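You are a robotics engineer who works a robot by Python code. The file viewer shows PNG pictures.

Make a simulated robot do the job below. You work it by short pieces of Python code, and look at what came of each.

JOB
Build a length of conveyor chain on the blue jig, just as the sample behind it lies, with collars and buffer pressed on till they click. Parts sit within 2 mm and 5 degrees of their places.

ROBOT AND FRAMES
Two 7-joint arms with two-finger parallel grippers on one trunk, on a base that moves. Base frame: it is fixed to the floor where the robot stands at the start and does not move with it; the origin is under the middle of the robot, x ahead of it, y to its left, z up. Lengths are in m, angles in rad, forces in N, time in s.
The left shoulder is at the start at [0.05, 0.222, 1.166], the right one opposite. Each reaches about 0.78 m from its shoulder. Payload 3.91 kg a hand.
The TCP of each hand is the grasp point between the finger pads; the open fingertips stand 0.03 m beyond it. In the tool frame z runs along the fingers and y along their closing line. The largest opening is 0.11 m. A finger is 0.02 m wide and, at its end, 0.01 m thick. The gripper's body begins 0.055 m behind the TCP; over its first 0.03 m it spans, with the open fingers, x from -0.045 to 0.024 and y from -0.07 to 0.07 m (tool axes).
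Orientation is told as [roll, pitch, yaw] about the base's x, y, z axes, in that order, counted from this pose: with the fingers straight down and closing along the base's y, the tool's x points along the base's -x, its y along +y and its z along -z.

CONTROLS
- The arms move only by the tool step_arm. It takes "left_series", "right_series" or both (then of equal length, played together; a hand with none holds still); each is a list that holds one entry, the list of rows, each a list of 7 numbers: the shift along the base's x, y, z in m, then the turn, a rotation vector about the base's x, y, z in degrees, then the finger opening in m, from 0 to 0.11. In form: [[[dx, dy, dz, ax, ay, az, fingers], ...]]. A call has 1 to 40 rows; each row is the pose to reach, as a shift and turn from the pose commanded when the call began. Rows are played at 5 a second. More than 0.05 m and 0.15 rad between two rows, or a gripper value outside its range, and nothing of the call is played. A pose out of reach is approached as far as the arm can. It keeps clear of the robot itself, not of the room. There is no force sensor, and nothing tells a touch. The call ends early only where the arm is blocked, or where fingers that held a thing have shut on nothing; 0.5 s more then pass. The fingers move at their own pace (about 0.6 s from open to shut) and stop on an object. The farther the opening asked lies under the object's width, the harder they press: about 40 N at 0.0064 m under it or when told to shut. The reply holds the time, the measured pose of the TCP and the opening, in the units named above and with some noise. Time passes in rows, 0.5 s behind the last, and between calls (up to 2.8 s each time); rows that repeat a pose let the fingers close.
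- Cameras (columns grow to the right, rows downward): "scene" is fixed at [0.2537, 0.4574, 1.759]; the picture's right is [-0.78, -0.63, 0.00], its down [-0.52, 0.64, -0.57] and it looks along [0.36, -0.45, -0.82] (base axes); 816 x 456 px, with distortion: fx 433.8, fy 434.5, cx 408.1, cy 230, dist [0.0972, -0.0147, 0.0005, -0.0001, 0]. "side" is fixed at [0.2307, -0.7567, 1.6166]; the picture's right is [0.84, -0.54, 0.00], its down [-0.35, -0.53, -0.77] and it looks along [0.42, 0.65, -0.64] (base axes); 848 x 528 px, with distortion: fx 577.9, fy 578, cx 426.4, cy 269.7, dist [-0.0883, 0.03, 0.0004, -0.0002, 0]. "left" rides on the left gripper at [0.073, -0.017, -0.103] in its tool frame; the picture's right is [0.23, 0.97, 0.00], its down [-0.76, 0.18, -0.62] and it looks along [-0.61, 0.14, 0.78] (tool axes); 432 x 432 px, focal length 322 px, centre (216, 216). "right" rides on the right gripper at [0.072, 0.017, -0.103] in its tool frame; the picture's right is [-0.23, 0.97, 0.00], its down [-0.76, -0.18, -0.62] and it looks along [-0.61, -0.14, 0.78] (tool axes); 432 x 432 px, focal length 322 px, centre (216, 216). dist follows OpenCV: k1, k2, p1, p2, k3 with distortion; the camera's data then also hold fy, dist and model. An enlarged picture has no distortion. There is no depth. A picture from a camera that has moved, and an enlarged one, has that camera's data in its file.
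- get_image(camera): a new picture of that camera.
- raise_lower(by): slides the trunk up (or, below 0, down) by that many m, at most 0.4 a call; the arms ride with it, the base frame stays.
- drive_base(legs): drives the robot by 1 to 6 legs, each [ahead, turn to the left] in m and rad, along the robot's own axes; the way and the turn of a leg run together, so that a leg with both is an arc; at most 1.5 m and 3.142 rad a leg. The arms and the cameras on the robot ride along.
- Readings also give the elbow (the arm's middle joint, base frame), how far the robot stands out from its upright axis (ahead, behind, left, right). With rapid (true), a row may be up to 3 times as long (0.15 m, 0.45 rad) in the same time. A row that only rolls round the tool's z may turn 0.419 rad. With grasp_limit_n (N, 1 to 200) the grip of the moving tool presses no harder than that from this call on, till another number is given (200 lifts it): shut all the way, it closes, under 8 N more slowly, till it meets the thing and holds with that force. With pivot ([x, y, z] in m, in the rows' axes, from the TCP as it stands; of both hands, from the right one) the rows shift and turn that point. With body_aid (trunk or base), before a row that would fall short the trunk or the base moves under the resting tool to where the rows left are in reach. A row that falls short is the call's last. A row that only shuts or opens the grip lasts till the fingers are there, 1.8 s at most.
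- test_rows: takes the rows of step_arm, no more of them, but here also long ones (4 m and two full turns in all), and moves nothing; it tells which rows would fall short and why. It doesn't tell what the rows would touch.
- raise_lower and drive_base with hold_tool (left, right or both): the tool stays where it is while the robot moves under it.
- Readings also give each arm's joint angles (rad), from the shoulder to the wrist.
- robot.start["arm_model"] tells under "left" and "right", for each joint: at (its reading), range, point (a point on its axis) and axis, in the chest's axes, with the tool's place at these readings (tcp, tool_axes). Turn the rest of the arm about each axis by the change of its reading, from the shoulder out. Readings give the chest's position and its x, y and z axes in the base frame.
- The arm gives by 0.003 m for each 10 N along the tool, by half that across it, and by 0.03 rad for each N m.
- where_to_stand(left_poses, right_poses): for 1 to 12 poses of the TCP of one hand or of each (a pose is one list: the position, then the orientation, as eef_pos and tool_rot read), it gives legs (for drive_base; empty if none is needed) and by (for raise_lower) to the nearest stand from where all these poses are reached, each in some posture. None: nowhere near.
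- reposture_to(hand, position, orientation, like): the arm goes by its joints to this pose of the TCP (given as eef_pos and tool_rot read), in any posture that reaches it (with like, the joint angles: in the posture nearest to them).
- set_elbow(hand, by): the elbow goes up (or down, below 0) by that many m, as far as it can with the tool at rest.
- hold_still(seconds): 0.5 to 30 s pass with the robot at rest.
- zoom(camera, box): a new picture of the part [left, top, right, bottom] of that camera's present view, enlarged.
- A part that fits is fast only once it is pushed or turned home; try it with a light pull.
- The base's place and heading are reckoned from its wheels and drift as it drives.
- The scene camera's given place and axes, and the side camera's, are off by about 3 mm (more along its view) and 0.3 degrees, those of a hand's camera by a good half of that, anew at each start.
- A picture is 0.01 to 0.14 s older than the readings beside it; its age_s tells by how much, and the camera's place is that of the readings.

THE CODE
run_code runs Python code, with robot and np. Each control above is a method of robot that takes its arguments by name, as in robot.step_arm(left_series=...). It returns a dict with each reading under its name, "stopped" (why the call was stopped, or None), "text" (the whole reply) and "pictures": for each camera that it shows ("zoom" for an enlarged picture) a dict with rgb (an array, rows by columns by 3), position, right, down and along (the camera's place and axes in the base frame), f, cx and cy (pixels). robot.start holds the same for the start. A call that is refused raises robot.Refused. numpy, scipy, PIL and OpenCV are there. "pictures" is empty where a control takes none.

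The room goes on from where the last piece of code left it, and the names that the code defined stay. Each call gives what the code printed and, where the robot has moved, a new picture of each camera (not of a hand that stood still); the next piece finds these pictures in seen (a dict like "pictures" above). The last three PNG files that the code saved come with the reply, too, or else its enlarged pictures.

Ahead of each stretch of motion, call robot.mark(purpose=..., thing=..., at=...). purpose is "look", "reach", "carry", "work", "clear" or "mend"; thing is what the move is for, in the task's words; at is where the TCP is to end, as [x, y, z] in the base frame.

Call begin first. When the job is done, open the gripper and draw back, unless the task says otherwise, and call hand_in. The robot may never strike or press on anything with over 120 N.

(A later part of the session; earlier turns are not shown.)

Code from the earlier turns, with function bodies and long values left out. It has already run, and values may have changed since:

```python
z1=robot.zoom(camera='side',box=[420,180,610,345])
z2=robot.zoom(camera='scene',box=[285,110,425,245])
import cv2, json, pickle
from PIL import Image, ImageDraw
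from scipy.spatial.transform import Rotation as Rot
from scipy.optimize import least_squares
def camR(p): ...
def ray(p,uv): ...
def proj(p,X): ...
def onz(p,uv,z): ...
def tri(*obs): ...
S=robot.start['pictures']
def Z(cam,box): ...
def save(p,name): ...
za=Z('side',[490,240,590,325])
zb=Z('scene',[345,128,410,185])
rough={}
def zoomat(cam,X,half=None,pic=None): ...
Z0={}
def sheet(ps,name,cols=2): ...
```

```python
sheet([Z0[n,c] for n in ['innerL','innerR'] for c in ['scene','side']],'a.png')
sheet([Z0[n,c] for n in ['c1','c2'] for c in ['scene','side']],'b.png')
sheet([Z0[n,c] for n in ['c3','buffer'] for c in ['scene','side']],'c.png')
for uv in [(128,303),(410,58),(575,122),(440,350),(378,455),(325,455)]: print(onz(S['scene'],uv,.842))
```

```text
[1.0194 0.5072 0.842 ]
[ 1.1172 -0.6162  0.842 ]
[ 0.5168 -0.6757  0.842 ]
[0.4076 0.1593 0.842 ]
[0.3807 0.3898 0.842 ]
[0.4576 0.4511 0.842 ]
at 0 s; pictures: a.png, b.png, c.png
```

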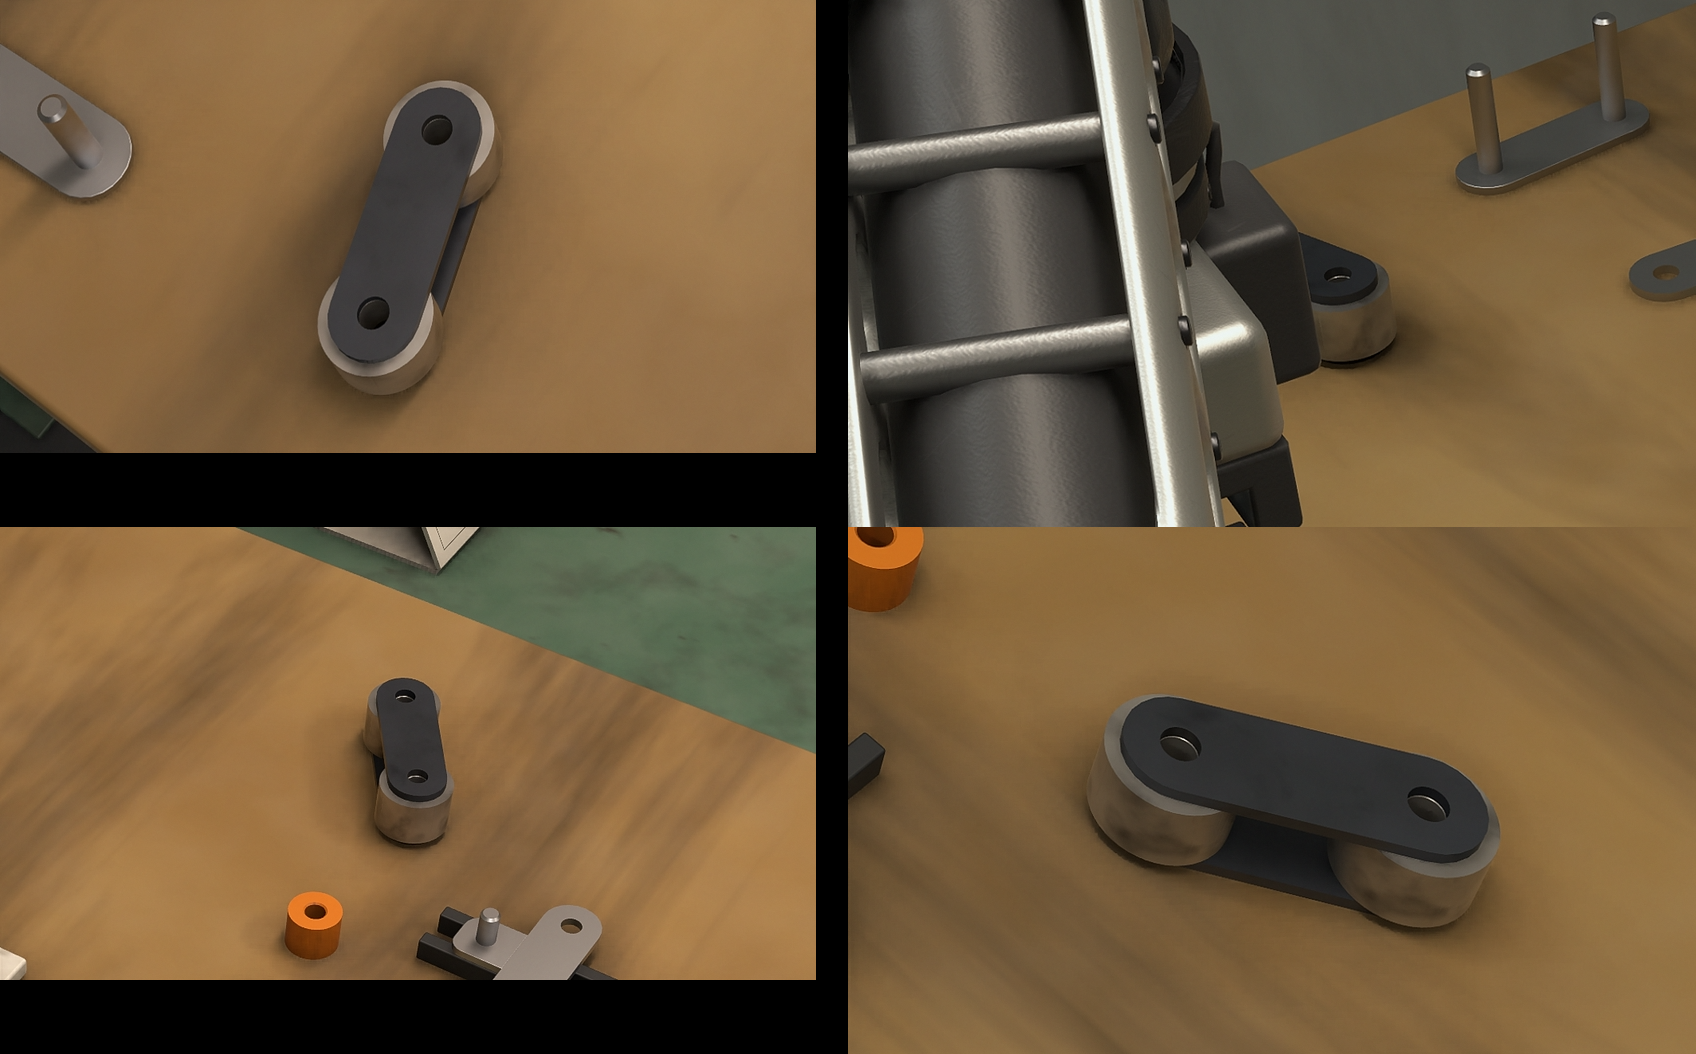

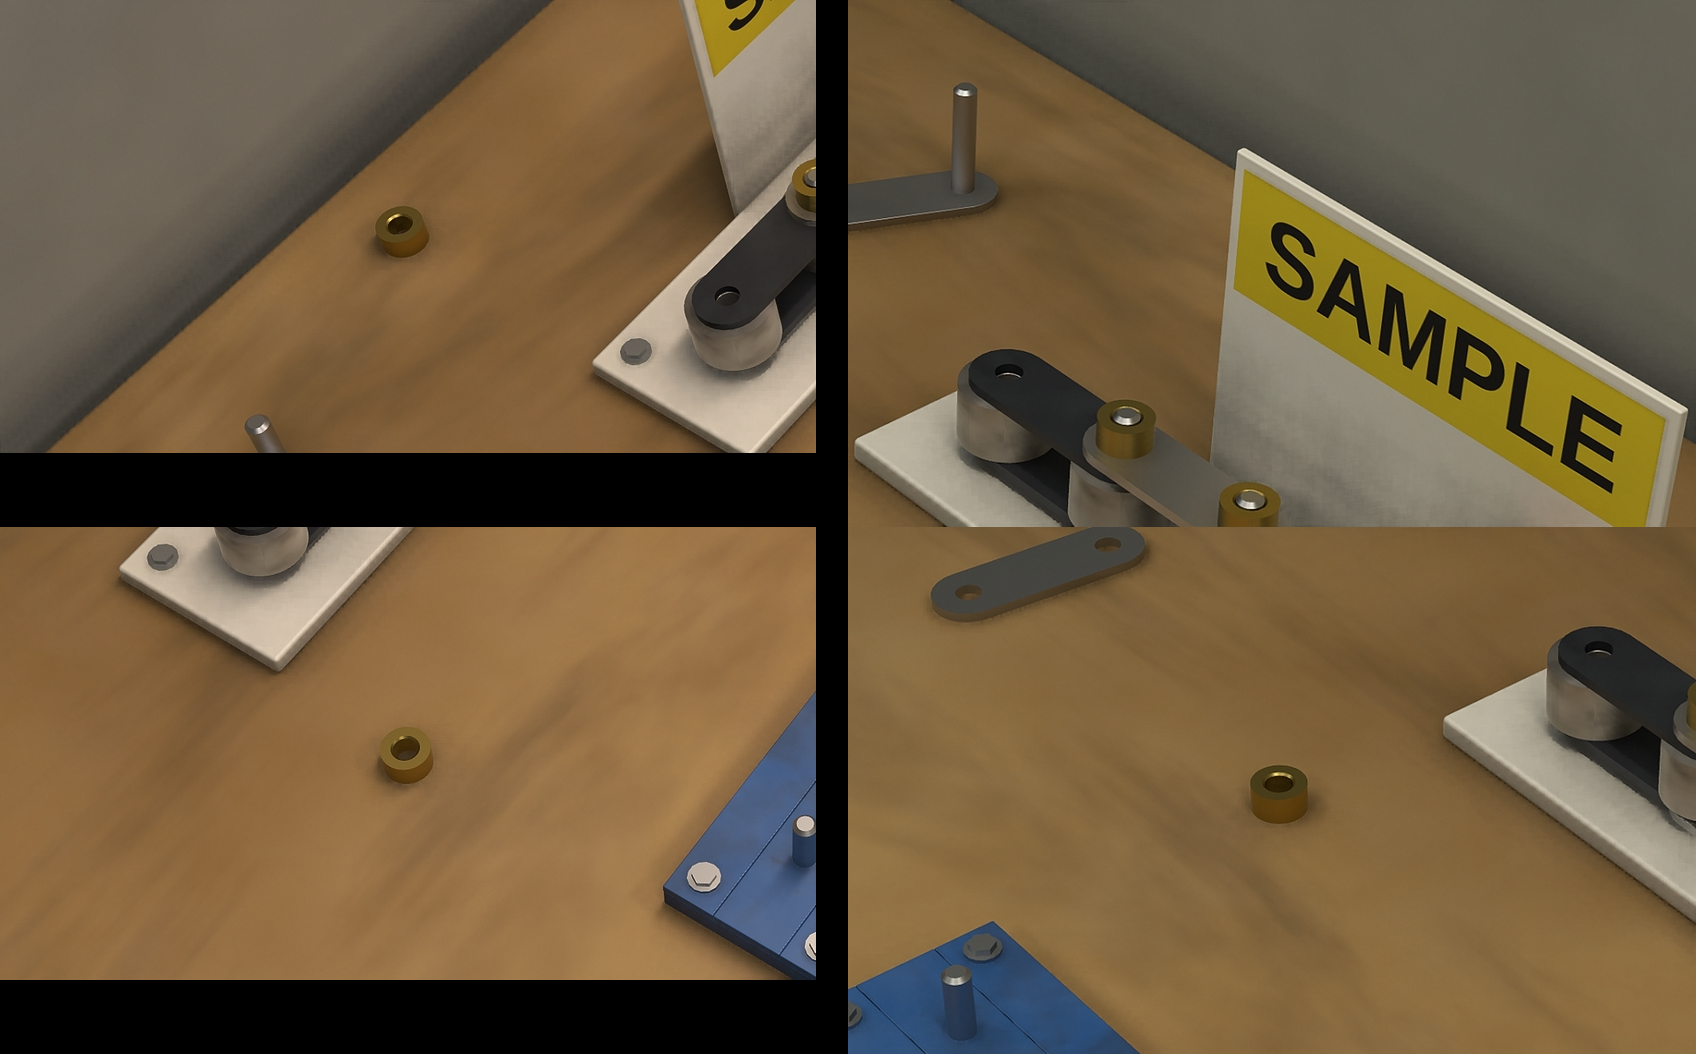

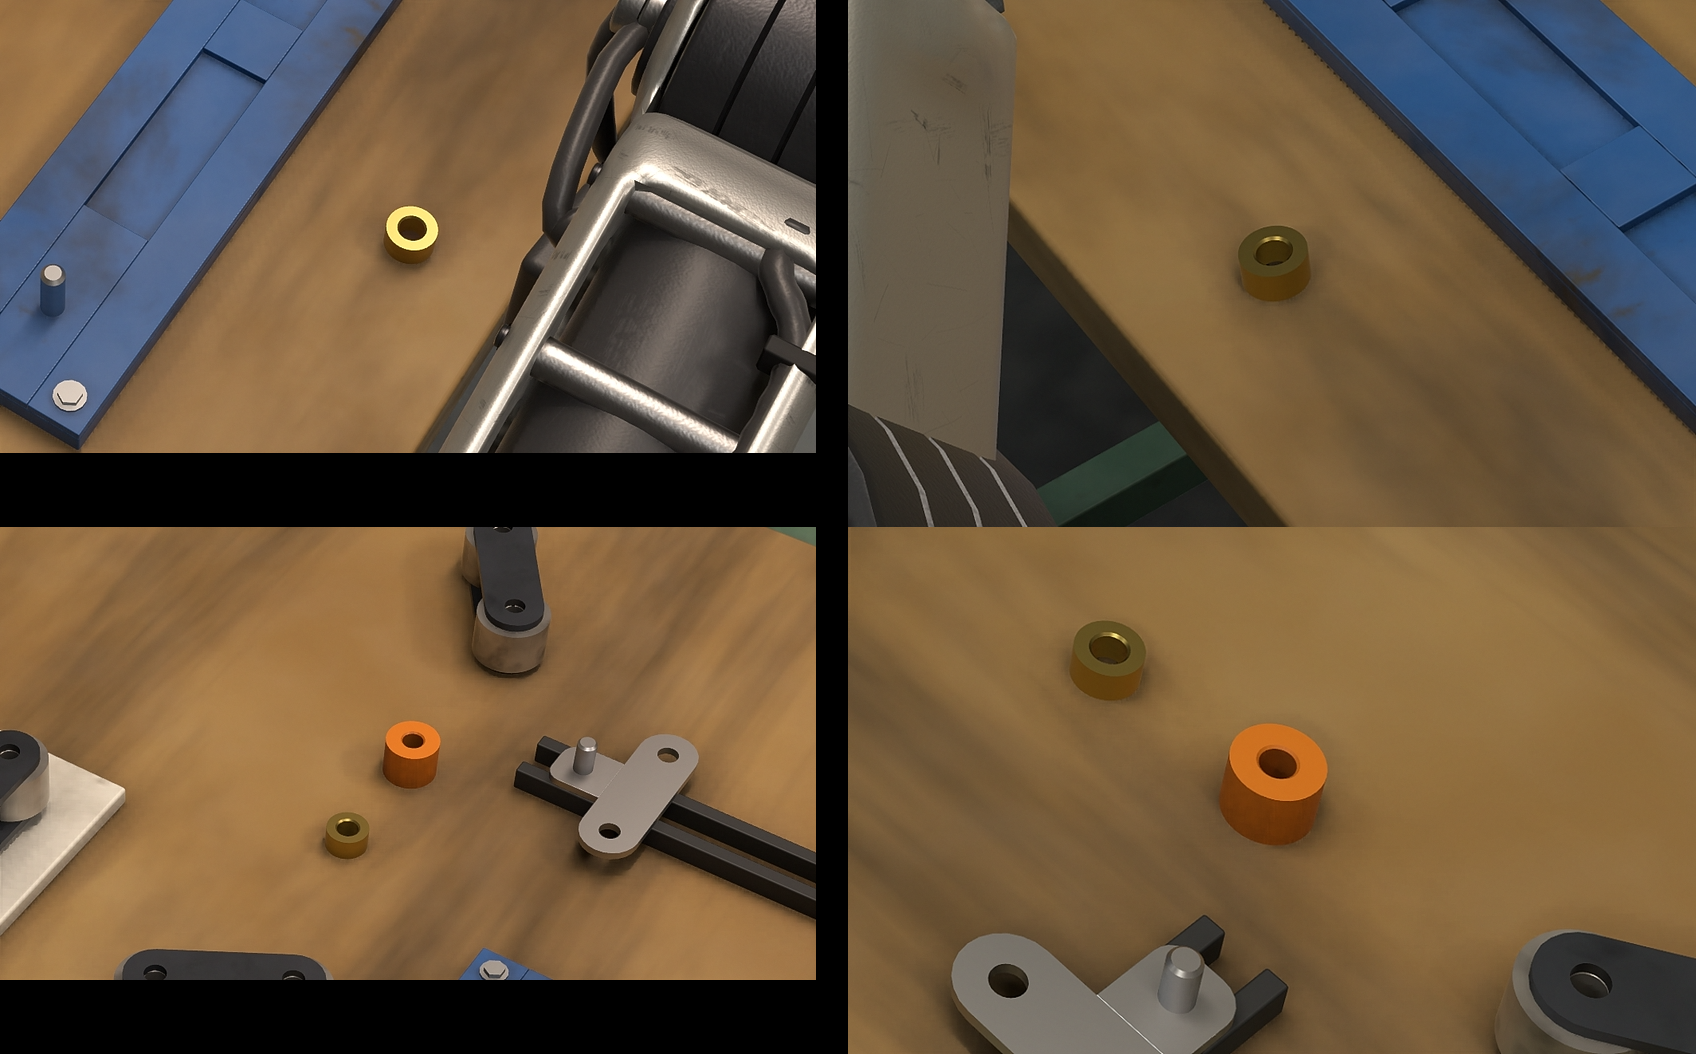

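```python
P0={ # name:(pic,scene uv,side uv)
'pinA_f':('pinA',(337,100),(518.5,160.5)),'pinA_n':('pinA',(392,211),(370.5,180)),
'pinB_f':('pinB',(289.5,132),(491.5,146)),'pinB_n':('pinB',(427,222),(364.5,197)),
'pegL':('pegL',(408,202),(436.5,230)),'jLf':('pegL',(267,266),(473,179)),'jLn':('pegL',(434,364),(275,273)),
'pLf':('pegL',(440,133),(561,344)),'pLn':('pegL',(503.5,169.5),(481,384)),
'pegR':('pegR',(412.5,208.5),(427.5,219)),'jRf':('pegR',(374,155),(631,304)),'jRn':('pegR',(525,226),(415,451)),
'pRf':('pegR',(325,300),(362,154)),'pRn':('pegR',(385,329),(279,206)),
'tab_l':('tab',(393.5,262),(344,194)),'tab_r':('tab',(452,186),(523,358)),'stud':('tab',(372,173),(520,173)),
'iM_f':('innerM',(343,203.5),(478.5,182.5)),'iM_n':('innerM',(481,209),(419.5,320.5)),
'iL_r':('innerL',(437,130),(489.5,275)),
'iR_l':('innerR',(417.5,249),(332.5,217.5)),'iR_r':('innerR',(405,169),(580.5,277)),
'c2':('c2',(405.5,220),(431,255)),'c3':('c3',(412,228.5),(425.5,251)),'buffer':('buffer',(413,213),(430,235)),'c4':('buffer',(348,300.5),(261.5,121))}
def adj(p,d):
    q=dict(p); R=Rot.from_rotvec(d[3:6]).as_matrix()@camR(p)
    q['position']=np.array(p['position'])+d[:3]; q['right'],q['down'],q['along']=R.T; return q
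names=list(P0)
X0=np.array([tri((Z0[P0[n][0],'scene'],P0[n][1]),(Z0[P0[n][0],'side'],P0[n][2]))[0] for n in names])
levels=[['pinA_f','pinA_n','pinB_f','pinB_n'],['pegL','pegR'],['jLf','jLn','pLf','pLn','jRf','jRn','pRf','pRn'],['iM_f','iM_n','iL_r','iR_l','iR_r'],['c2','c3','c4'],['tab_l','tab_r']]
def res(v):
    X=v[12:].reshape(-1,3); r=[]
    for n,x in zip(names,X):
        k,a,b=P0[n]
        r+=list((proj(adj(Z0[k,'scene'],v[:6]),x)[0]-a)/.7)+list((proj(adj(Z0[k,'side'],v[6:12]),x)[0]-b)/.7)
    for L in levels:
        z=np.array([X[names.index(n),2] for n in L]); r+=list((z-z.mean())/.0001)
    r+=list(v[:12]/np.array(([.003]*3+[.004]*3)*2))
    return np.array(r)
sol=least_squares(res,np.r_[np.zeros(12),X0.ravel()],x_scale=1e-3)
print(sol.x[:12],np.sqrt(np.mean(sol.fun**2)))
DC={'scene':sol.x[:6].copy(),'side':sol.x[6:12].copy()}
W={n:x for n,x in zip(names,sol.x[12:].reshape(-1,3))}
for i,n in enumerate(names): print(n,W[n],sol.fun[4*i:4*i+4].round(1))
for a,b in [('pinA_f','pinA_n'),('pinB_f','pinB_n'),('pegL','pegR'),('tab_l','tab_r'),('iM_f','iM_n'),('iR_l','iR_r'),('pLf','pLn'),('pRf','pRn'),('pLf','pRf'),('jLf','jLn'),('jLf','jRf')]:
    d=W[a]-W[b]; print(a,b,np.linalg.norm(d[:2]).round(4),np.degrees(np.arctan2(d[1],d[0])).round(2))
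```

```text
[ 0.0004  0.0001 -0.0007 -0.002  -0.0004  0.002  -0.0004 -0.0001  0.0007 -0.0013  0.0008 -0.0011] 0.35334258851549727
pinA_f [0.948  0.2474 0.8916] [ 0.1  0.1  0.1 -0.1]
pinA_n [0.8885 0.2675 0.8917] [0.  0.2 0.2 0. ]
pinB_f [0.7359 0.4137 0.8916] [-0.1 -0.4 -0.5 -0.3]
pinB_n [0.6738 0.4045 0.8917] [0.2 0.5 0.6 0.1]
pegL [0.5727 0.0508 0.8789] [ 0.5 -0.3 -0.1 -0.7]
jLf [0.6077 0.0968 0.8526] [-1.  -1.2 -1.1  0.7]
jLn [0.5289 0.0889 0.8526] [-0.1  0.4  0.3  0.3]
pLf [0.5927 0.0052 0.8526] [-0.3  0.3  0.1  0.5]
pLn [0.5617 0.0025 0.8526] [0.  0.5 0.3 0.2]
pegR [ 0.6038 -0.2623  0.879 ] [-0.1  1.   0.4  0.2]
jRf [ 0.6474 -0.3007  0.8526] [ 0.  -0.1 -0.  -0. ]
jRn [ 0.5683 -0.3083  0.8526] [ 0.3 -0.1  0.  -0.2]
pRf [ 0.6149 -0.214   0.8526] [-0.8 -1.6 -0.9  0.3]
pRn [ 0.584  -0.2172  0.8526] [ 0.1 -0.7 -0.3 -0.2]
tab_l [ 0.6426 -0.4001  0.8554] [ 0.3  0.   0.1 -0.2]
tab_r [ 0.6489 -0.4629  0.8554] [ 0.   0.4  0.1 -0. ]
stud [ 0.6765 -0.4284  0.8725] [ 0.5  0.6  0.3 -0.3]
iM_f [ 0.7466 -0.1778  0.8711] [ 0.1 -0.   0.  -0.1]
iM_n [ 0.6957 -0.2148  0.8711] [-0.2  0.3  0.1  0.2]
iL_r [0.5749 0.325  0.8711] [ 0.4  0.3  0.4 -0.5]
iR_l [ 0.7613 -0.4902  0.8711] [ 0.2  0.3  0.1 -0.1]
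iR_r [ 0.8019 -0.5384  0.8711] [ 0.  -0.1 -0.  -0. ]
c2 [0.7339 0.1136 0.8503] [-0.1  0.2  0.1  0.2]
c3 [ 0.4825 -0.0718  0.8503] [ 0.  -0.1 -0.1 -0.1]
buffer [ 0.7512 -0.3881  0.8591] [-0.1 -0.1 -0.1  0.1]
c4 [ 0.7451 -0.3264  0.8503] [-0.2 -0.4 -0.2  0.1]
pinA_f pinA_n 0.0627 -18.67
pinB_f pinB_n 0.0628 8.41
pegL pegR 0.3146 95.68
tab_l tab_r 0.0631 95.76
iM_f iM_n 0.063 36.03
iR_l iR_r 0.063 130.13
pLf pLn 0.0311 4.96
pRf pRn 0.0311 5.78
pLf pRf 0.2203 95.79
jLf jLn 0.0791 5.75
jLf jRf 0.3995 95.71
at 0 s; pictures: none, as the robot has not moved
```

```python
from scipy.ndimage import map_coordinates, gaussian_filter
def circ(c,r,a0=0,a1=360,n=48):
    a=np.radians(np.linspace(a0,a1,n,endpoint=(a1-a0)<360)); c=np.array(c,float)
    return c+r*np.c_[np.cos(a),np.sin(a),0*a], np.c_[-np.sin(a),np.cos(a),0*a]
def seg(a,b,n=20):
    a=np.array(a,float);b=np.array(b,float); t=np.linspace(0.05,.95,n)[:,None]
    return a+(b-a)*t, np.tile((b-a)/np.linalg.norm(b-a),(n,1))
def cat(*cs): return np.vstack([c[0] for c in cs]),np.vstack([c[1] for c in cs])
def stadium(A,B,r,n=20):
    A=np.array(A,float);B=np.array(B,float); d=B-A; th=np.degrees(np.arctan2(d[1],d[0])); nn=np.array([-d[1],d[0],0])/np.linalg.norm(d[:2])*r
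    return cat(circ(B,r,th-90,th+90,n),seg(B+nn,A+nn,n),circ(A,r,th+90,th+270,n),seg(A-nn,B-nn,n))
def sil(p,c,r,z0,z1,n=10):
    d=np.array(p['position'][:2])-np.array(c[:2]); d/=np.linalg.norm(d); nn=np.array([-d[1],d[0]])*r
    return cat(seg([*(c[:2]+nn),z0],[*(c[:2]+nn),z1],n),seg([*(c[:2]-nn),z1],[*(c[:2]-nn),z0],n))
def facing(p,c):
    d=np.array(p['position'][:2])-np.array(c[:2]); return np.degrees(np.arctan2(d[1],d[0]))
def smooth(p):
    if '_s' not in p: p['_s']=gaussian_filter(p['rgb'].astype(float),(1.0,1.0,0))
    return p['_s']
def snap(p,cv,rng):
    X,T=cv; uv=proj(p,X); t=proj(p,X+T*1e-4)-uv; t/=np.linalg.norm(t,axis=1)[:,None]+1e-12; nr=np.c_[t[:,1],-t[:,0]]
    s=np.arange(-rng-1,rng+1.01,.25); pts=uv[:,None]+nr[:,None]*s[None,:,None]; im=smooth(p)
    prof=np.stack([map_coordinates(im[...,k],[pts[...,1],pts[...,0]],order=1,mode='nearest') for k in range(3)],-1)
    g=np.linalg.norm(prof[:,8:]-prof[:,:-8],axis=2); ss=s[4:-4]
    gw=g*np.exp(-.5*(ss/(rng*1.0))**2)
    i=gw.argmax(1)
    off=np.zeros(len(uv)); 
    for k in range(len(uv)):
        j=i[k]
        while j+1<len(ss) and g[k,j+1]>g[k,j]: j+=1
        while j>0 and g[k,j-1]>g[k,j]: j-=1
        i[k]=j; off[k]=ss[j]
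    st=g[np.arange(len(uv)),i]; H,Wd=im.shape[:2]
    ok=(i>0)&(i<len(ss)-1)&(st>5)&(uv[:,0]>2)&(uv[:,0]<Wd-3)&(uv[:,1]>2)&(uv[:,1]<H-3)
    return uv+nr*off[:,None],nr,ok*np.minimum(st/25,1)
def fit(pics,model,x0,rngs=(6,4,3),prior=None):
    x=np.array(x0,float)
    for rng in rngs:
        sn=[snap(p,model(x,p),rng) for p in pics]
        def r(v):
            o=[((proj(p,model(v,p)[0])-e)*nr).sum(1)*w for p,(e,nr,w) in zip(pics,sn)]
            if prior is not None: o.append((v-x0)/np.array(prior))
            return np.concatenate(o)
        s=least_squares(r,x,loss='cauchy',f_scale=.7,x_scale=1e-3); x=s.x
    w=np.concatenate([q[2] for q in sn]); f=s.fun[:len(w)]
    return x,(round(float(np.median(np.abs(f[w>0]/w[w>0]))),2),int((w>0).sum()),len(w))
def over(p,cv,crop=True,scale=2,col=(0,255,0),pad=40):
    uv=proj(p,cv[0] if isinstance(cv,tuple) else cv); im=p['rgb']; H,Wd=im.shape[:2]
    x0,y0,x1,y1=0,0,Wd,H
    if crop:
        x0,y0=np.maximum(uv.min(0)-pad,0).astype(int); x1,y1=np.minimum(uv.max(0)+pad,[Wd,H]).astype(int)
    im=cv2.resize(im[y0:y1,x0:x1],None,fx=scale,fy=scale,interpolation=cv2.INTER_CUBIC)
    for u,v in uv: cv2.circle(im,(int(round((u-x0+.5)*scale-.5)),int(round((v-y0+.5)*scale-.5))),1,col,-1)
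    return im
def A0(n): return [adj(Z0[n,c],DC[c]) for c in ['scene','side']]
def ends(x,y,th,z): 
    d=.0315*np.array([np.cos(th),np.sin(th),0]); c=np.array([x,y,z]); return c-d,c+d
def pose_of(a,b): return [*(a[:2]+b[:2])/2,np.arctan2(b[1]-a[1],b[0]-a[0])]
def m_plate(v,p):
    A,B=ends(*v[:4]); return cat(stadium(A,B,v[4]),circ(A,v[5]),circ(B,v[5]))
out=[]
for n,a,b in [('innerM','iM_n','iM_f'),('innerR','iR_l','iR_r'),('tab','tab_l','tab_r')]:
    ps=A0(n); x,q=fit(ps,m_plate,pose_of(W[a],W[b])+[W[a][2],.0145,.0054]); print(n,x,q); out+=[over(p,m_plate(x,p)) for p in ps]
sheet(out,'a.png')
def m_pin(v,p):
    A,B=ends(*v[:4]); f=facing(p,A)
    return cat(stadium(A,B,v[4]),sil(p,A,v[5],v[3]+.003,v[6]-.003),sil(p,B,v[5],v[3]+.003,v[6]-.003),circ([*A[:2],v[6]],v[7],n=16),circ([*B[:2],v[6]],v[7],n=16))
out=[]
for n in ['pinA','pinB']:
    ps=A0(n); x,q=fit(ps,m_pin,pose_of(W[n+'_n'],W[n+'_f'])+[.844,.0145,.005,.8917,.0033]); print(n,x,q); out+=[over(p,m_pin(x,p)) for p in ps]
sheet(out,'b.png')
def m_col(v,p):
    f=facing(p,v); return cat(circ(v[:3],v[3]),circ(v[:3],v[4]),circ([v[0],v[1],v[5]],v[3],f-70,f+70,20))
out=[]
for n,k,r in [('c2','c2',.01),('c3','c3',.01),('c4','buffer',.01),('buffer','buffer',.0125)]:
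    ps=A0(k); x,q=fit(ps,m_col,[*W[n],r,.0055,.840]); print(n,x,q); out+=[over(p,m_col(x,p),scale=3,pad=15) for p in ps]
sheet(out,'c.png',4)
```

```text
innerM [ 0.7213 -0.1962  0.63    0.8713  0.015   0.0053] (0.26, 346, 352)
innerR [ 0.7816 -0.5142 -0.8727  0.8712  0.015   0.0053] (0.24, 341, 352)
tab [ 0.6458 -0.4314 -1.4712  0.8555  0.015   0.0053] (0.25, 348, 352)
pinA [ 0.9183  0.2578 -0.3287  0.8426  0.0149  0.005   0.8921  0.0035] (0.26, 284, 304)
pinB [0.7048 0.4093 0.1467 0.8428 0.0148 0.005  0.8923 0.0034] (0.26, 288, 304)
c2 [0.7339 0.114  0.8502 0.0105 0.0059 0.8392] (0.23, 230, 232)
c3 [ 0.4825 -0.0718  0.8506  0.0105  0.006   0.8395] (0.34, 228, 232)
c4 [ 0.7452 -0.3263  0.8503  0.0105  0.006   0.8393] (0.25, 222, 232)
buffer [ 0.7512 -0.388   0.8591  0.0135  0.0052  0.8393] (0.48, 232, 232)
at 0 s; pictures: b.png, c.png
```

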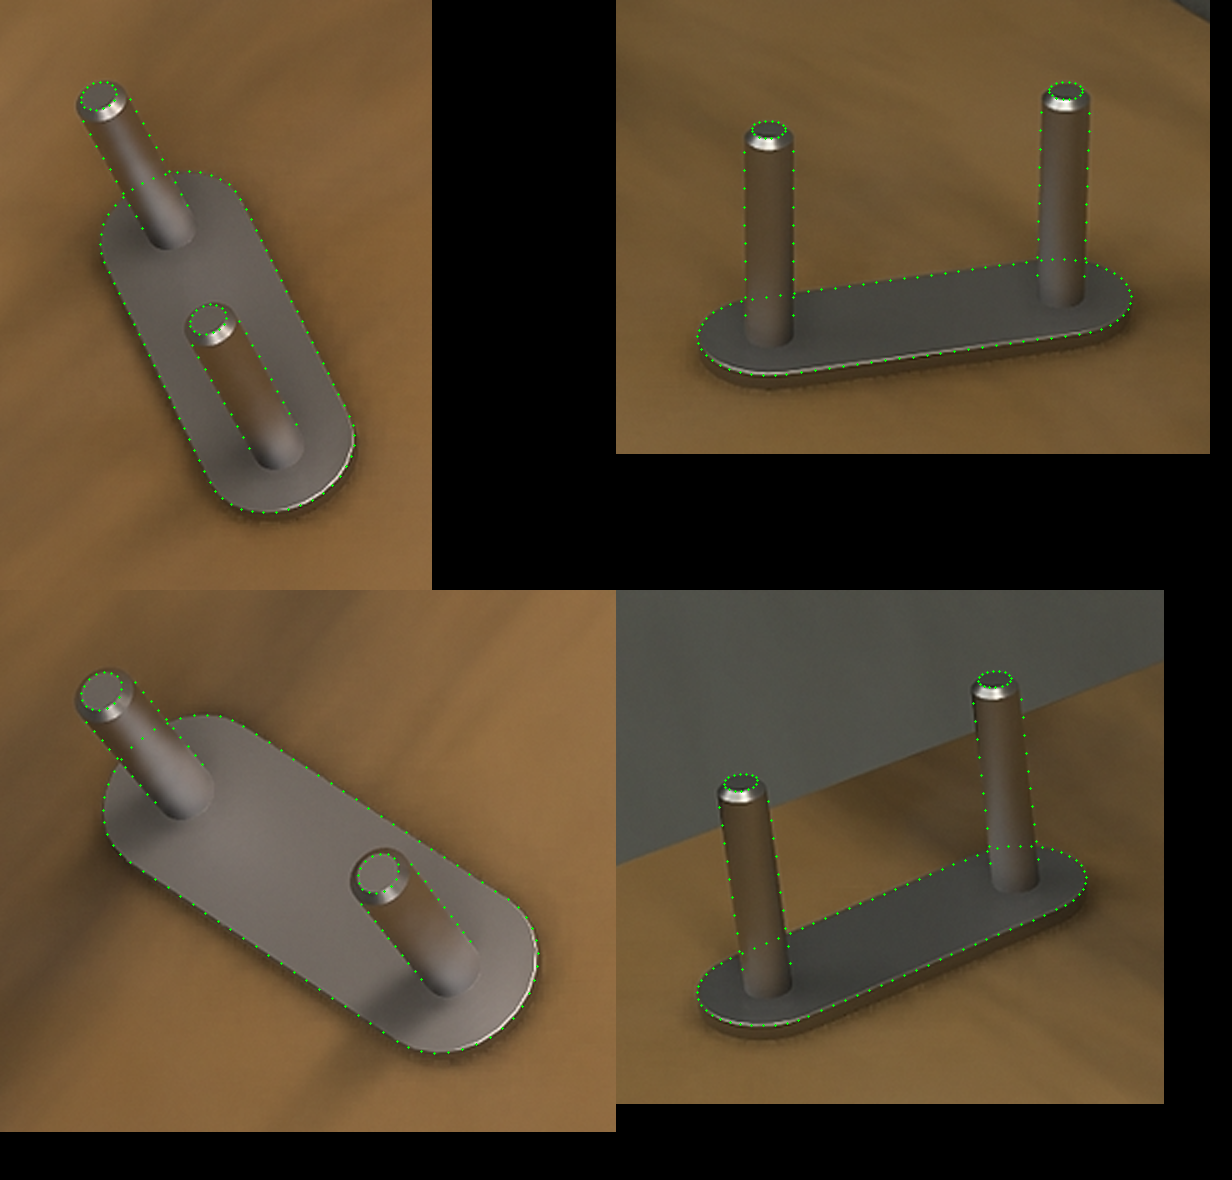

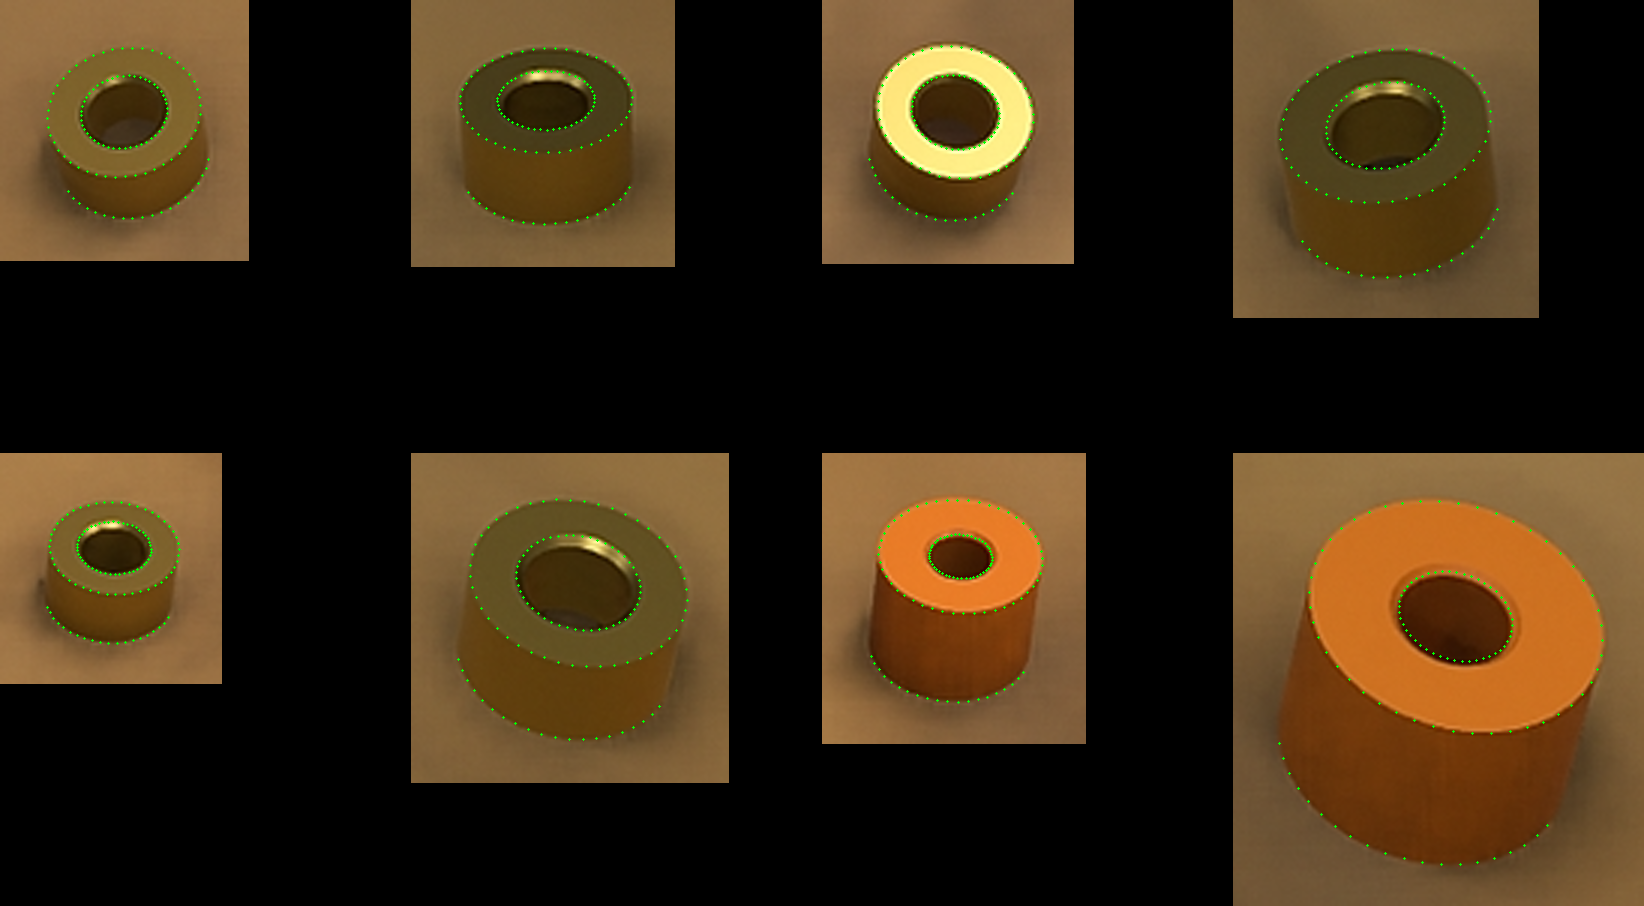

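```python
for pit in [0,-.3,-.5,-.7,-.9]:
    r=robot.where_to_stand(left_poses=[[1.016+.03*np.sin(pit),0.128,0.87,0,pit,0]]); print(pit,r['text'])
r=robot.where_to_stand(left_poses=[[.918,.258,0.89,0,0,1.24]]); print(r['text'])
r=robot.where_to_stand(right_poses=[[.78,-.514,0.88,0,0,-.87]]); print(r['text'])
print(tri((S['scene'],(692,318)),(S['side'],(34,258))))
a=Z('scene',[470,230,816,456]); b=Z('side',[0,200,480,528])
```

```text
0 legs: None
by: None
-0.3 legs: [[0.225, 0.0], [0.0, -1.047]]
by: -0.1
-0.5 legs: [[0.225, 0.0], [0.0, -1.047]]
by: -0.1
-0.7 legs: [[0.225, 0.0], [0.0, -1.047]]
by: 0.0
-0.9 legs: [[0.225, 0.0], [0.0, -0.524]]
by: -0.1
legs: [[0.0, 0.321], [0.2372, 0.0], [0.0, -1.368]]
by: -0.2
legs: [[0.0, -0.464], [0.3354, 0.0], [0.0, 0.464]]
by: 0.0
(array([ 0.11  , -0.0005,  1.1658]), [1.18, 1.18])
at 0 s; pictures: scene, side, 049_zoom.png, 050_zoom.png
```

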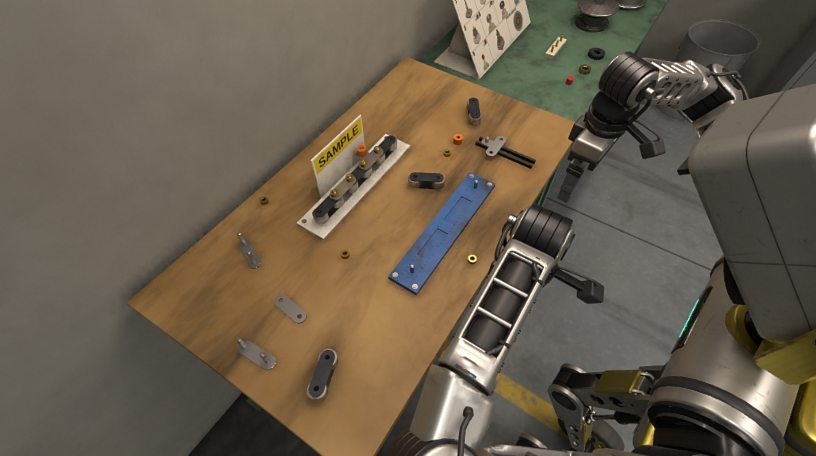

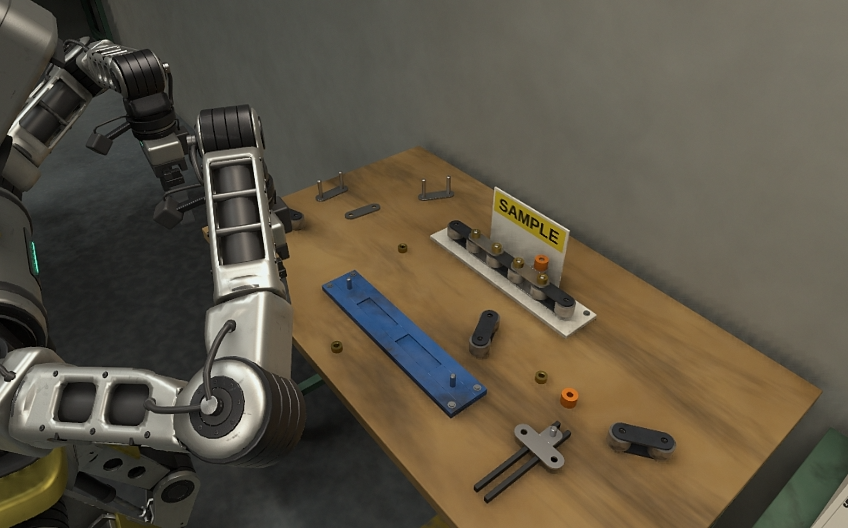

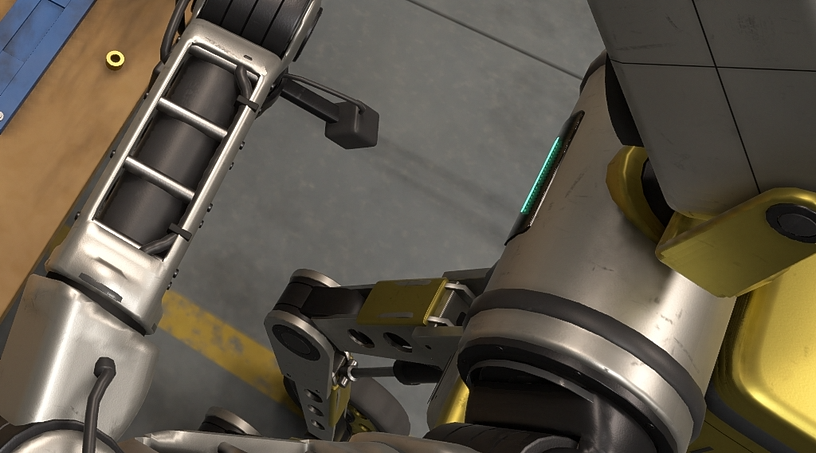

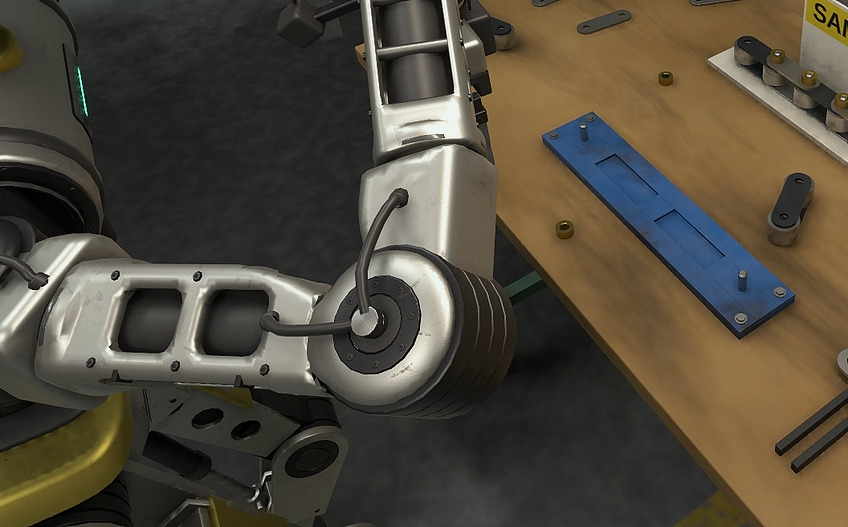

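```python
def grid(p,z,name,xs=np.arange(-.1,.46,.05),ys=np.arange(-.3,.31,.1)):
    im=cv2.resize(p['rgb'],None,fx=2,fy=2,interpolation=cv2.INTER_CUBIC); im=(255*(im/255.)**.7).astype(np.uint8)
    for x in xs:
        for y in ys:
            u,v=proj(p,[x,y,z])[0]*2
            cv2.circle(im,(int(u),int(v)),3,(255,0,0),-1); cv2.putText(im,'%d,%d'%(round(x*100),round(y*100)),(int(u)+4,int(v)),0,.45,(0,255,0),1)
    save(im,name)
grid(a,.82,'g1.png'); grid(b,.82,'g2.png')
print(tri((a,(305,305)),(b,(305,425))))
```

```text
(array([ 0.1496, -0.0305,  0.6723]), [3.4, 3.4])
at 0 s; pictures: g1.png, g2.png
```

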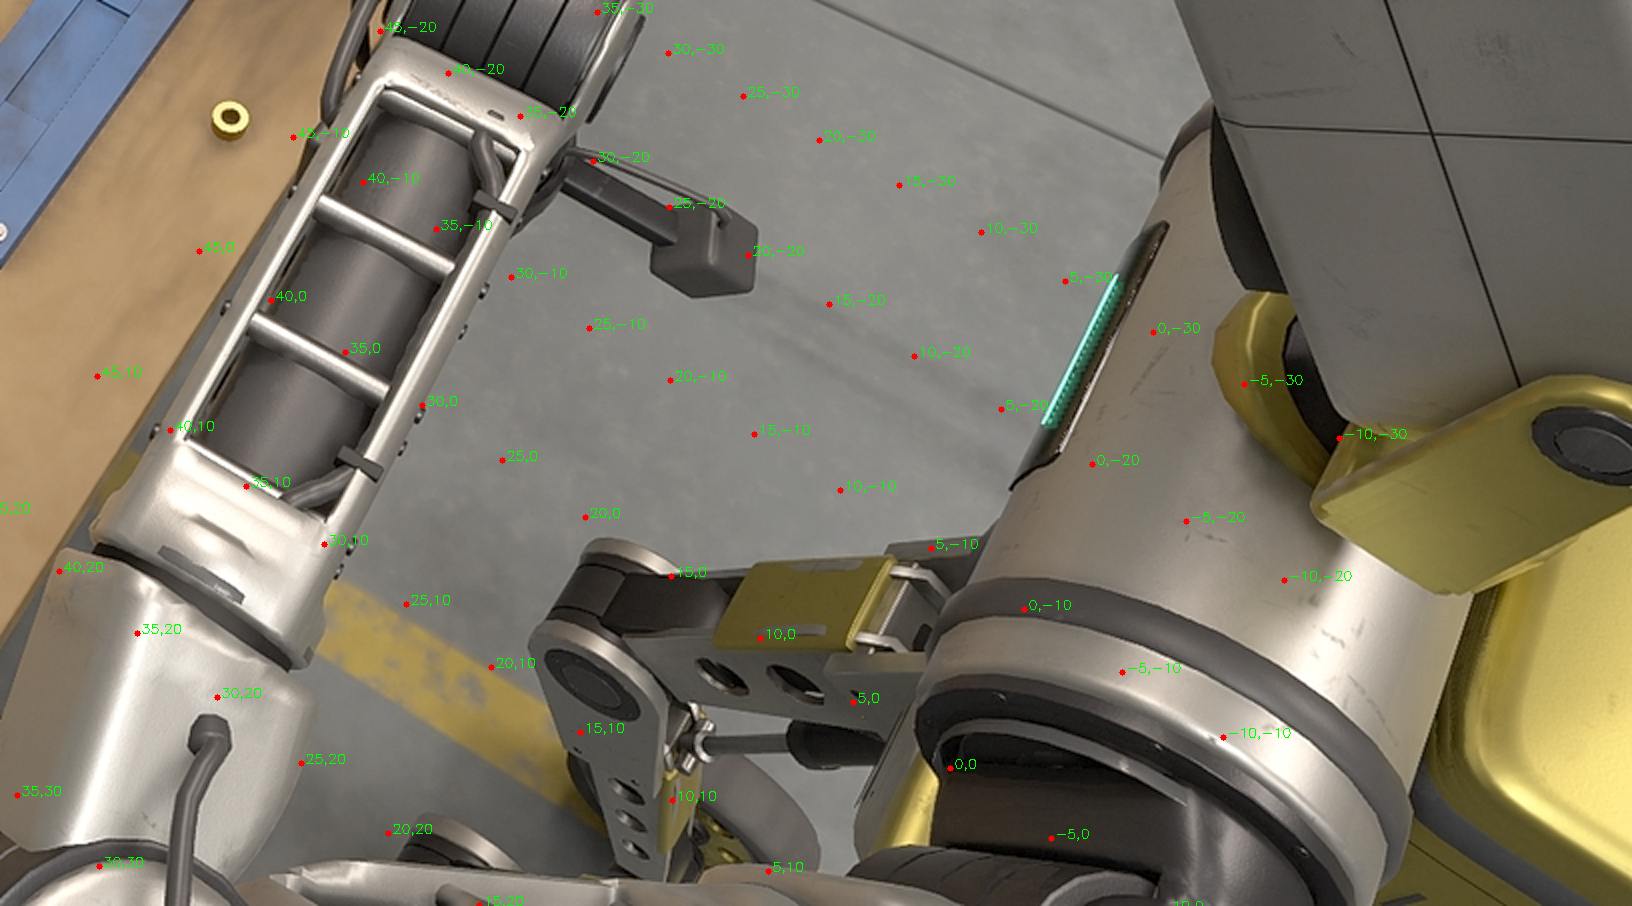

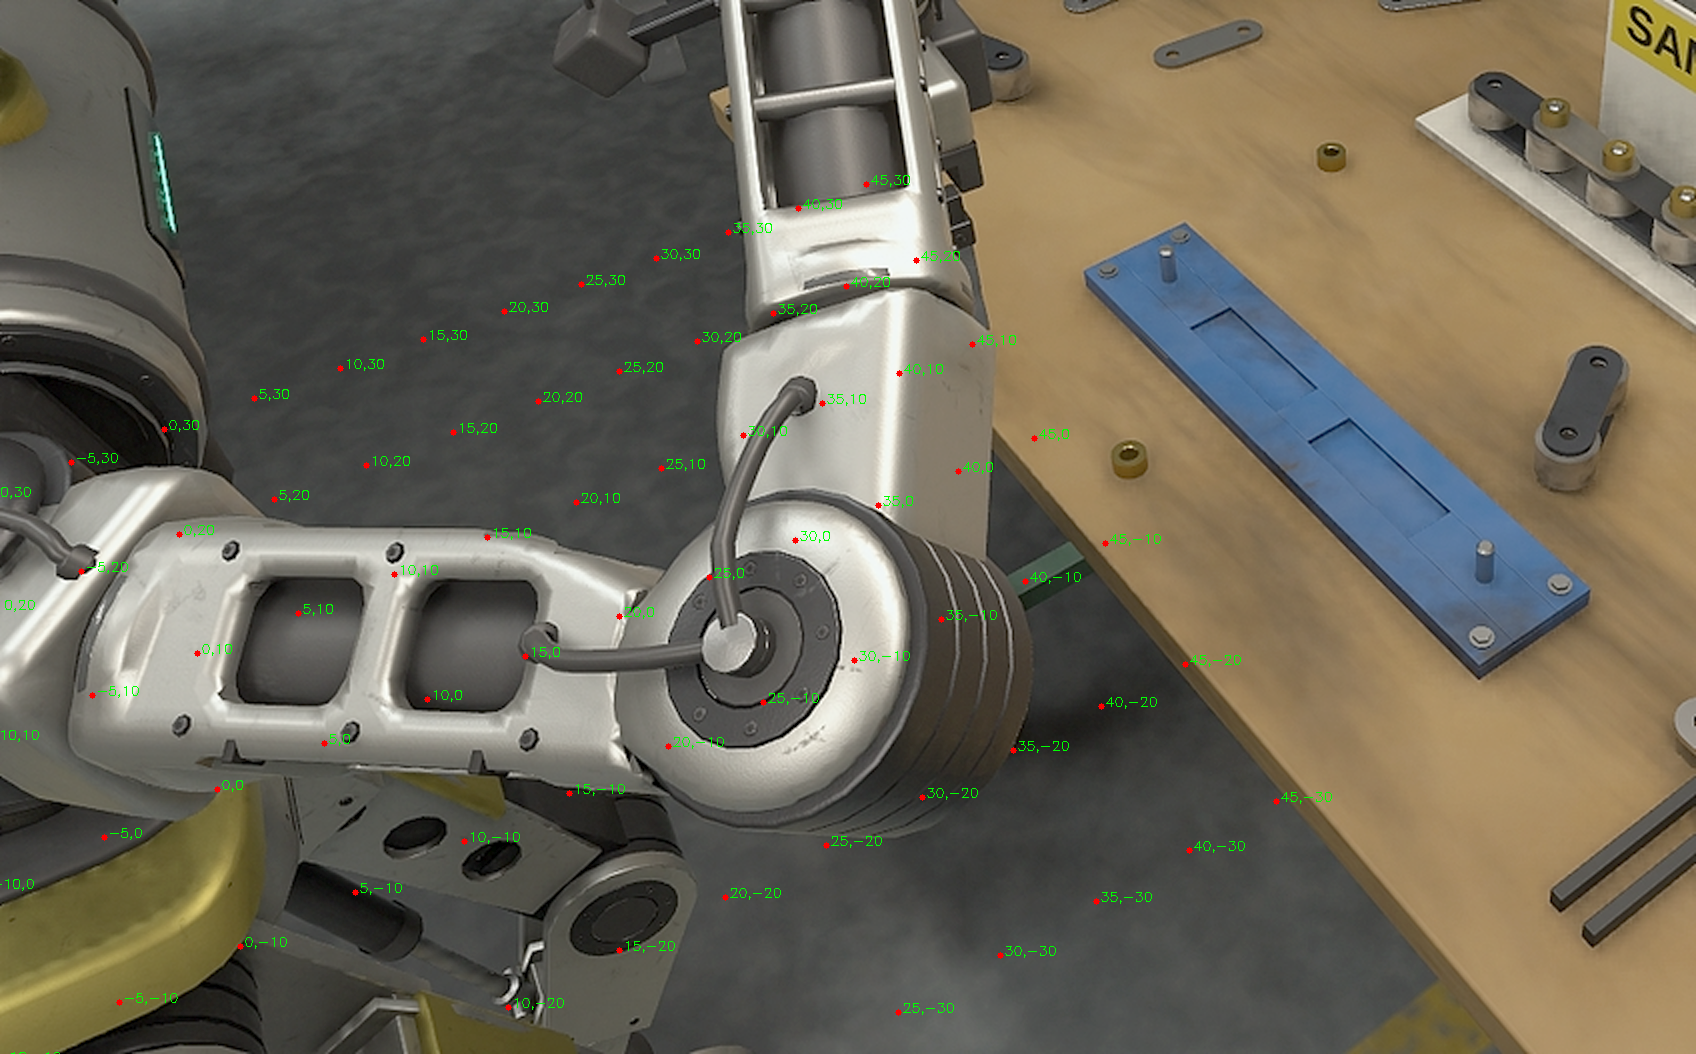

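```python
AM=robot.start['arm_model']
R0=np.diag([-1.,1,-1])
def rpy2R(r): return Rot.from_euler('xyz',r).as_matrix()@R0
def R2rpy(R): return Rot.from_matrix(R@R0).as_euler('xyz')
def rodr(a,t):
    K=np.array([[0,-a[2],a[1]],[a[2],0,-a[0]],[-a[1],a[0],0]]); return np.eye(3)+np.sin(t)*K+(1-np.cos(t))*K@K
for h in AM:
    AM[h]['ax']=[np.array(a)/np.linalg.norm(a) for a in AM[h]['axis']]; AM[h]['pt']=np.array(AM[h]['point'])
def fk(h,q):
    m=AM[h]; R=np.eye(3); t=np.zeros(3); pts=[]
    for i in range(7):
        p=m['pt'][i]; pts.append(R@p+t)
        Ri=rodr(m['ax'][i],q[i]-m['at'][i]); t=R@(p-Ri@p)+t; R=R@Ri
    return R@np.array(m['tcp'])+t,R@np.array(m['tool_axes']).T,np.array(pts)
def ik(h,X,R,q0,base=(0,0,0,1.166),w=.003):
    Rb=rodr([0,0,1],base[2]); cb=np.array([base[0],base[1],base[3]])
    Xc=Rb.T@(np.array(X)-cb); Rc=Rb.T@R; lo,hi=np.array(AM[h]['range']).T
    q0=np.clip(q0,lo+.031,hi-.031)
    def r(q):
        p,Rq,_=fk(h,q); return np.r_[(p-Xc),.2*Rot.from_matrix(Rq@Rc.T).as_rotvec(),w*(q-q0)]
    s=least_squares(r,q0,bounds=(lo+.03,hi-.03)); el=Rb@fk(h,s.x)[2][3]+cb
    return s.x,np.linalg.norm(s.fun[:6]),el
r=robot.get_image(camera='left'); print(r['text'],r.keys(), r['pictures']['left']['position'])
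r=robot.get_image(camera='left'); print(r['text'], r['pictures']['left']['position'])
ps=A0('plain'); x,q=fit(ps,m_plate,pose_of(tri((A0('pinB')[0],(642,6)),(A0('pinB')[1],(553,402)))[0],onz(A0('pinB')[1],(691,355),.8433))+[.8433,.015,.0053]); print('plain',x,q)
ps=A0('innerL')[:1]; x,q=fit(ps,m_plate,pose_of(W['iL_r'],onz(ps[0],(373,313),.8712))+[.8712,.015,.0053],prior=[1,1,1,1e-6,1,1]); print('innerL',x,q)
print('c1',onz(A0('c1')[0],(400,223),.8503))
print('sign',tri((adj(z1['pictures']['zoom'],DC['side']),(360,25)),(adj(z2['pictures']['zoom'],DC['scene']),(262,167))),tri((adj(z1['pictures']['zoom'],DC['side']),(595,162)),(adj(z2['pictures']['zoom'],DC['scene']),(426,18))))
for a_,b_ in [((235,142),(287,341)),((297,165),(337,271)),((363,210),(389,222)),((433,258),(437,173)),((509,309),(484,126)),((585,383),(526,97)),((506,251),(429,127))]:
    print(tri((adj(z1['pictures']['zoom'],DC['side']),a_),(adj(z2['pictures']['zoom'],DC['scene']),b_)))
base=(.27,0,0,1.12)
D=np.radians
for h,n,X,rpy in [('left','pinB',(.705,.409,.895),(0,0,D(-81.6))),('left','pinB',(.705,.409,.895),(0,0,D(98.4))),('left','pinA',(.918,.258,.895),(0,0,D(71.2))),('left','pinA',(.918,.258,.895),(0,0,D(-108.8))),
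  ('left','pockL',(.582,-.043,.9),(0,0,D(5.7))),('left','pockR',(.594,-.168,.9),(0,0,D(5.7))),('left','pockL',(.582,-.043,.9),(0,0,D(-84.3))),('left','pockL',(.582,-.043,.9),(0,0,D(95.7))),
  ('left','c1',(1.0,.128,.87),(0,-.6,0)),('left','c3',(.4825,-.072,.872),(0,0,-1.)),('right','c3',(.4825,-.072,.872),(0,0,1.)),('right','innerR',(.78,-.514,.88),(0,0,-.87)),('right','pockR',(.594,-.168,.9),(0,0,D(95.7))),('right','pockR',(.594,-.168,.9),(0,0,D(-84.3)))]:
    print(h,n,np.degrees(rpy).round(),*ik(h,X,rpy2R(rpy),np.array(AM[h]['at']),base))
```

```text
taken dict_keys(['stopped', 'text', 'taken', 'pictures']) [0.2459 0.1066 1.2382]
taken [0.2459 0.1066 1.2382]
plain [ 0.7312  0.2952 -0.0014  0.8432  0.015   0.0053] (0.24, 352, 352)
innerL [0.5615 0.3533 2.0231 0.8712 0.015  0.0053] (0.21, 170, 176)
c1 [1.0183 0.1278 0.8503]
sign (array([0.9084, 0.0245, 0.9888]), [0.16, 0.16]) (array([ 0.9287, -0.1707,  0.988 ]), [0.91, 0.91])
(array([0.8512, 0.0791, 0.8851]), [0.25, 0.25])
(array([0.8572, 0.0158, 0.9024]), [0.77, 0.77])
(array([ 0.863 , -0.0466,  0.9013]), [0.15, 0.15])
(array([ 0.8694, -0.1092,  0.9011]), [0.13, 0.13])
(array([ 0.8754, -0.1727,  0.9015]), [0.07, 0.07])
(array([ 0.883 , -0.2341,  0.8844]), [0.03, 0.03])
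(array([ 0.9031, -0.1371,  0.9104]), [0.25, 0.25])
left pinB [  0.   0. -82.] [ 1.6297  1.248  -1.7584  1.6379  1.5802 -1.4383 -1.0359] 0.00016706843657496943 [0.433  0.4982 1.123 ]
left pinB [ 0.  0. 98.] [ 1.6336  1.2477 -1.7634  1.6371  1.5821 -1.437   2.1041] 5.19879913642683e-05 [0.4331 0.4982 1.1233]
left pinA [ 0.  0. 71.] [ 1.5247  0.1356 -1.7415  0.1567  1.736  -1.4657  1.262 ] 0.009495194721668467 [0.6171 0.243  1.103 ]
left pinA [   0.    0. -109.] [ 1.5243  0.1424 -1.7223  0.1705  1.7157 -1.4661 -1.8715] 0.009536867754252476 [0.617  0.2449 1.1032]
left pockL [0. 0. 6.] [ 1.6282  0.1265 -1.7216  1.8966  1.5793 -1.4167  1.8647] 5.184010017406348e-05 [0.6174 0.2402 1.1342]
left pockR [0. 0. 6.] [ 1.6482 -0.2954 -1.7425  1.3771  1.6824 -1.3951  1.7558] 7.484842137463665e-05 [0.5984 0.1168 1.1382]
left pockL [  0.   0. -84.] [ 1.6253  0.1268 -1.7191  1.897   1.5769 -1.4197  0.2947] 7.680109388949416e-05 [0.6175 0.2403 1.1333]
left pockL [ 0.  0. 96.] [ 2.3879 -0.2791 -2.3566  1.8959  2.5085 -0.6146  2.972 ] 0.00021900523952400104 [0.5234 0.1266 1.3162]
left c1 [  0. -34.   0.] [ 1.4428 -0.0367 -1.8369  0.262   1.5619 -0.8092  0.4045] 0.0016143444785702802 [0.6136 0.1921 1.077 ]
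left c3 [  0.   0. -57.] [ 1.582  -0.0829 -1.7812  2.0383  1.4845 -1.3774  1.1286] 4.5238427560470186e-05 [0.615  0.1781 1.1192]
right c3 [ 0.  0. 57.] [ 1.3137  0.4799 -1.6399  2.4774 -1.8589  1.6351 -2.1454] 6.972348814068683e-05 [ 0.5839 -0.342   1.0492]
right innerR [  0.   0. -50.] [ 1.4027  0.9932 -1.45    0.88   -1.6286  1.4965 -2.3881] 0.0001307595556967552 [ 0.497  -0.4607  1.0924]
right pockR [ 0.  0. 96.] [ 2.2972  0.465  -2.5356  2.4217 -1.7108  0.7898 -2.972 ] 0.04275313379025407 [ 0.5336 -0.3455  1.2878]
right pockR [  0.   0. -84.] [ 1.2915  0.9053 -1.384   2.28   -1.7231  1.6554 -0.3185] 0.00012175485233092134 [ 0.5125 -0.4442  1.0686]
at 0 s; pictures: none, as the robot has not moved
```

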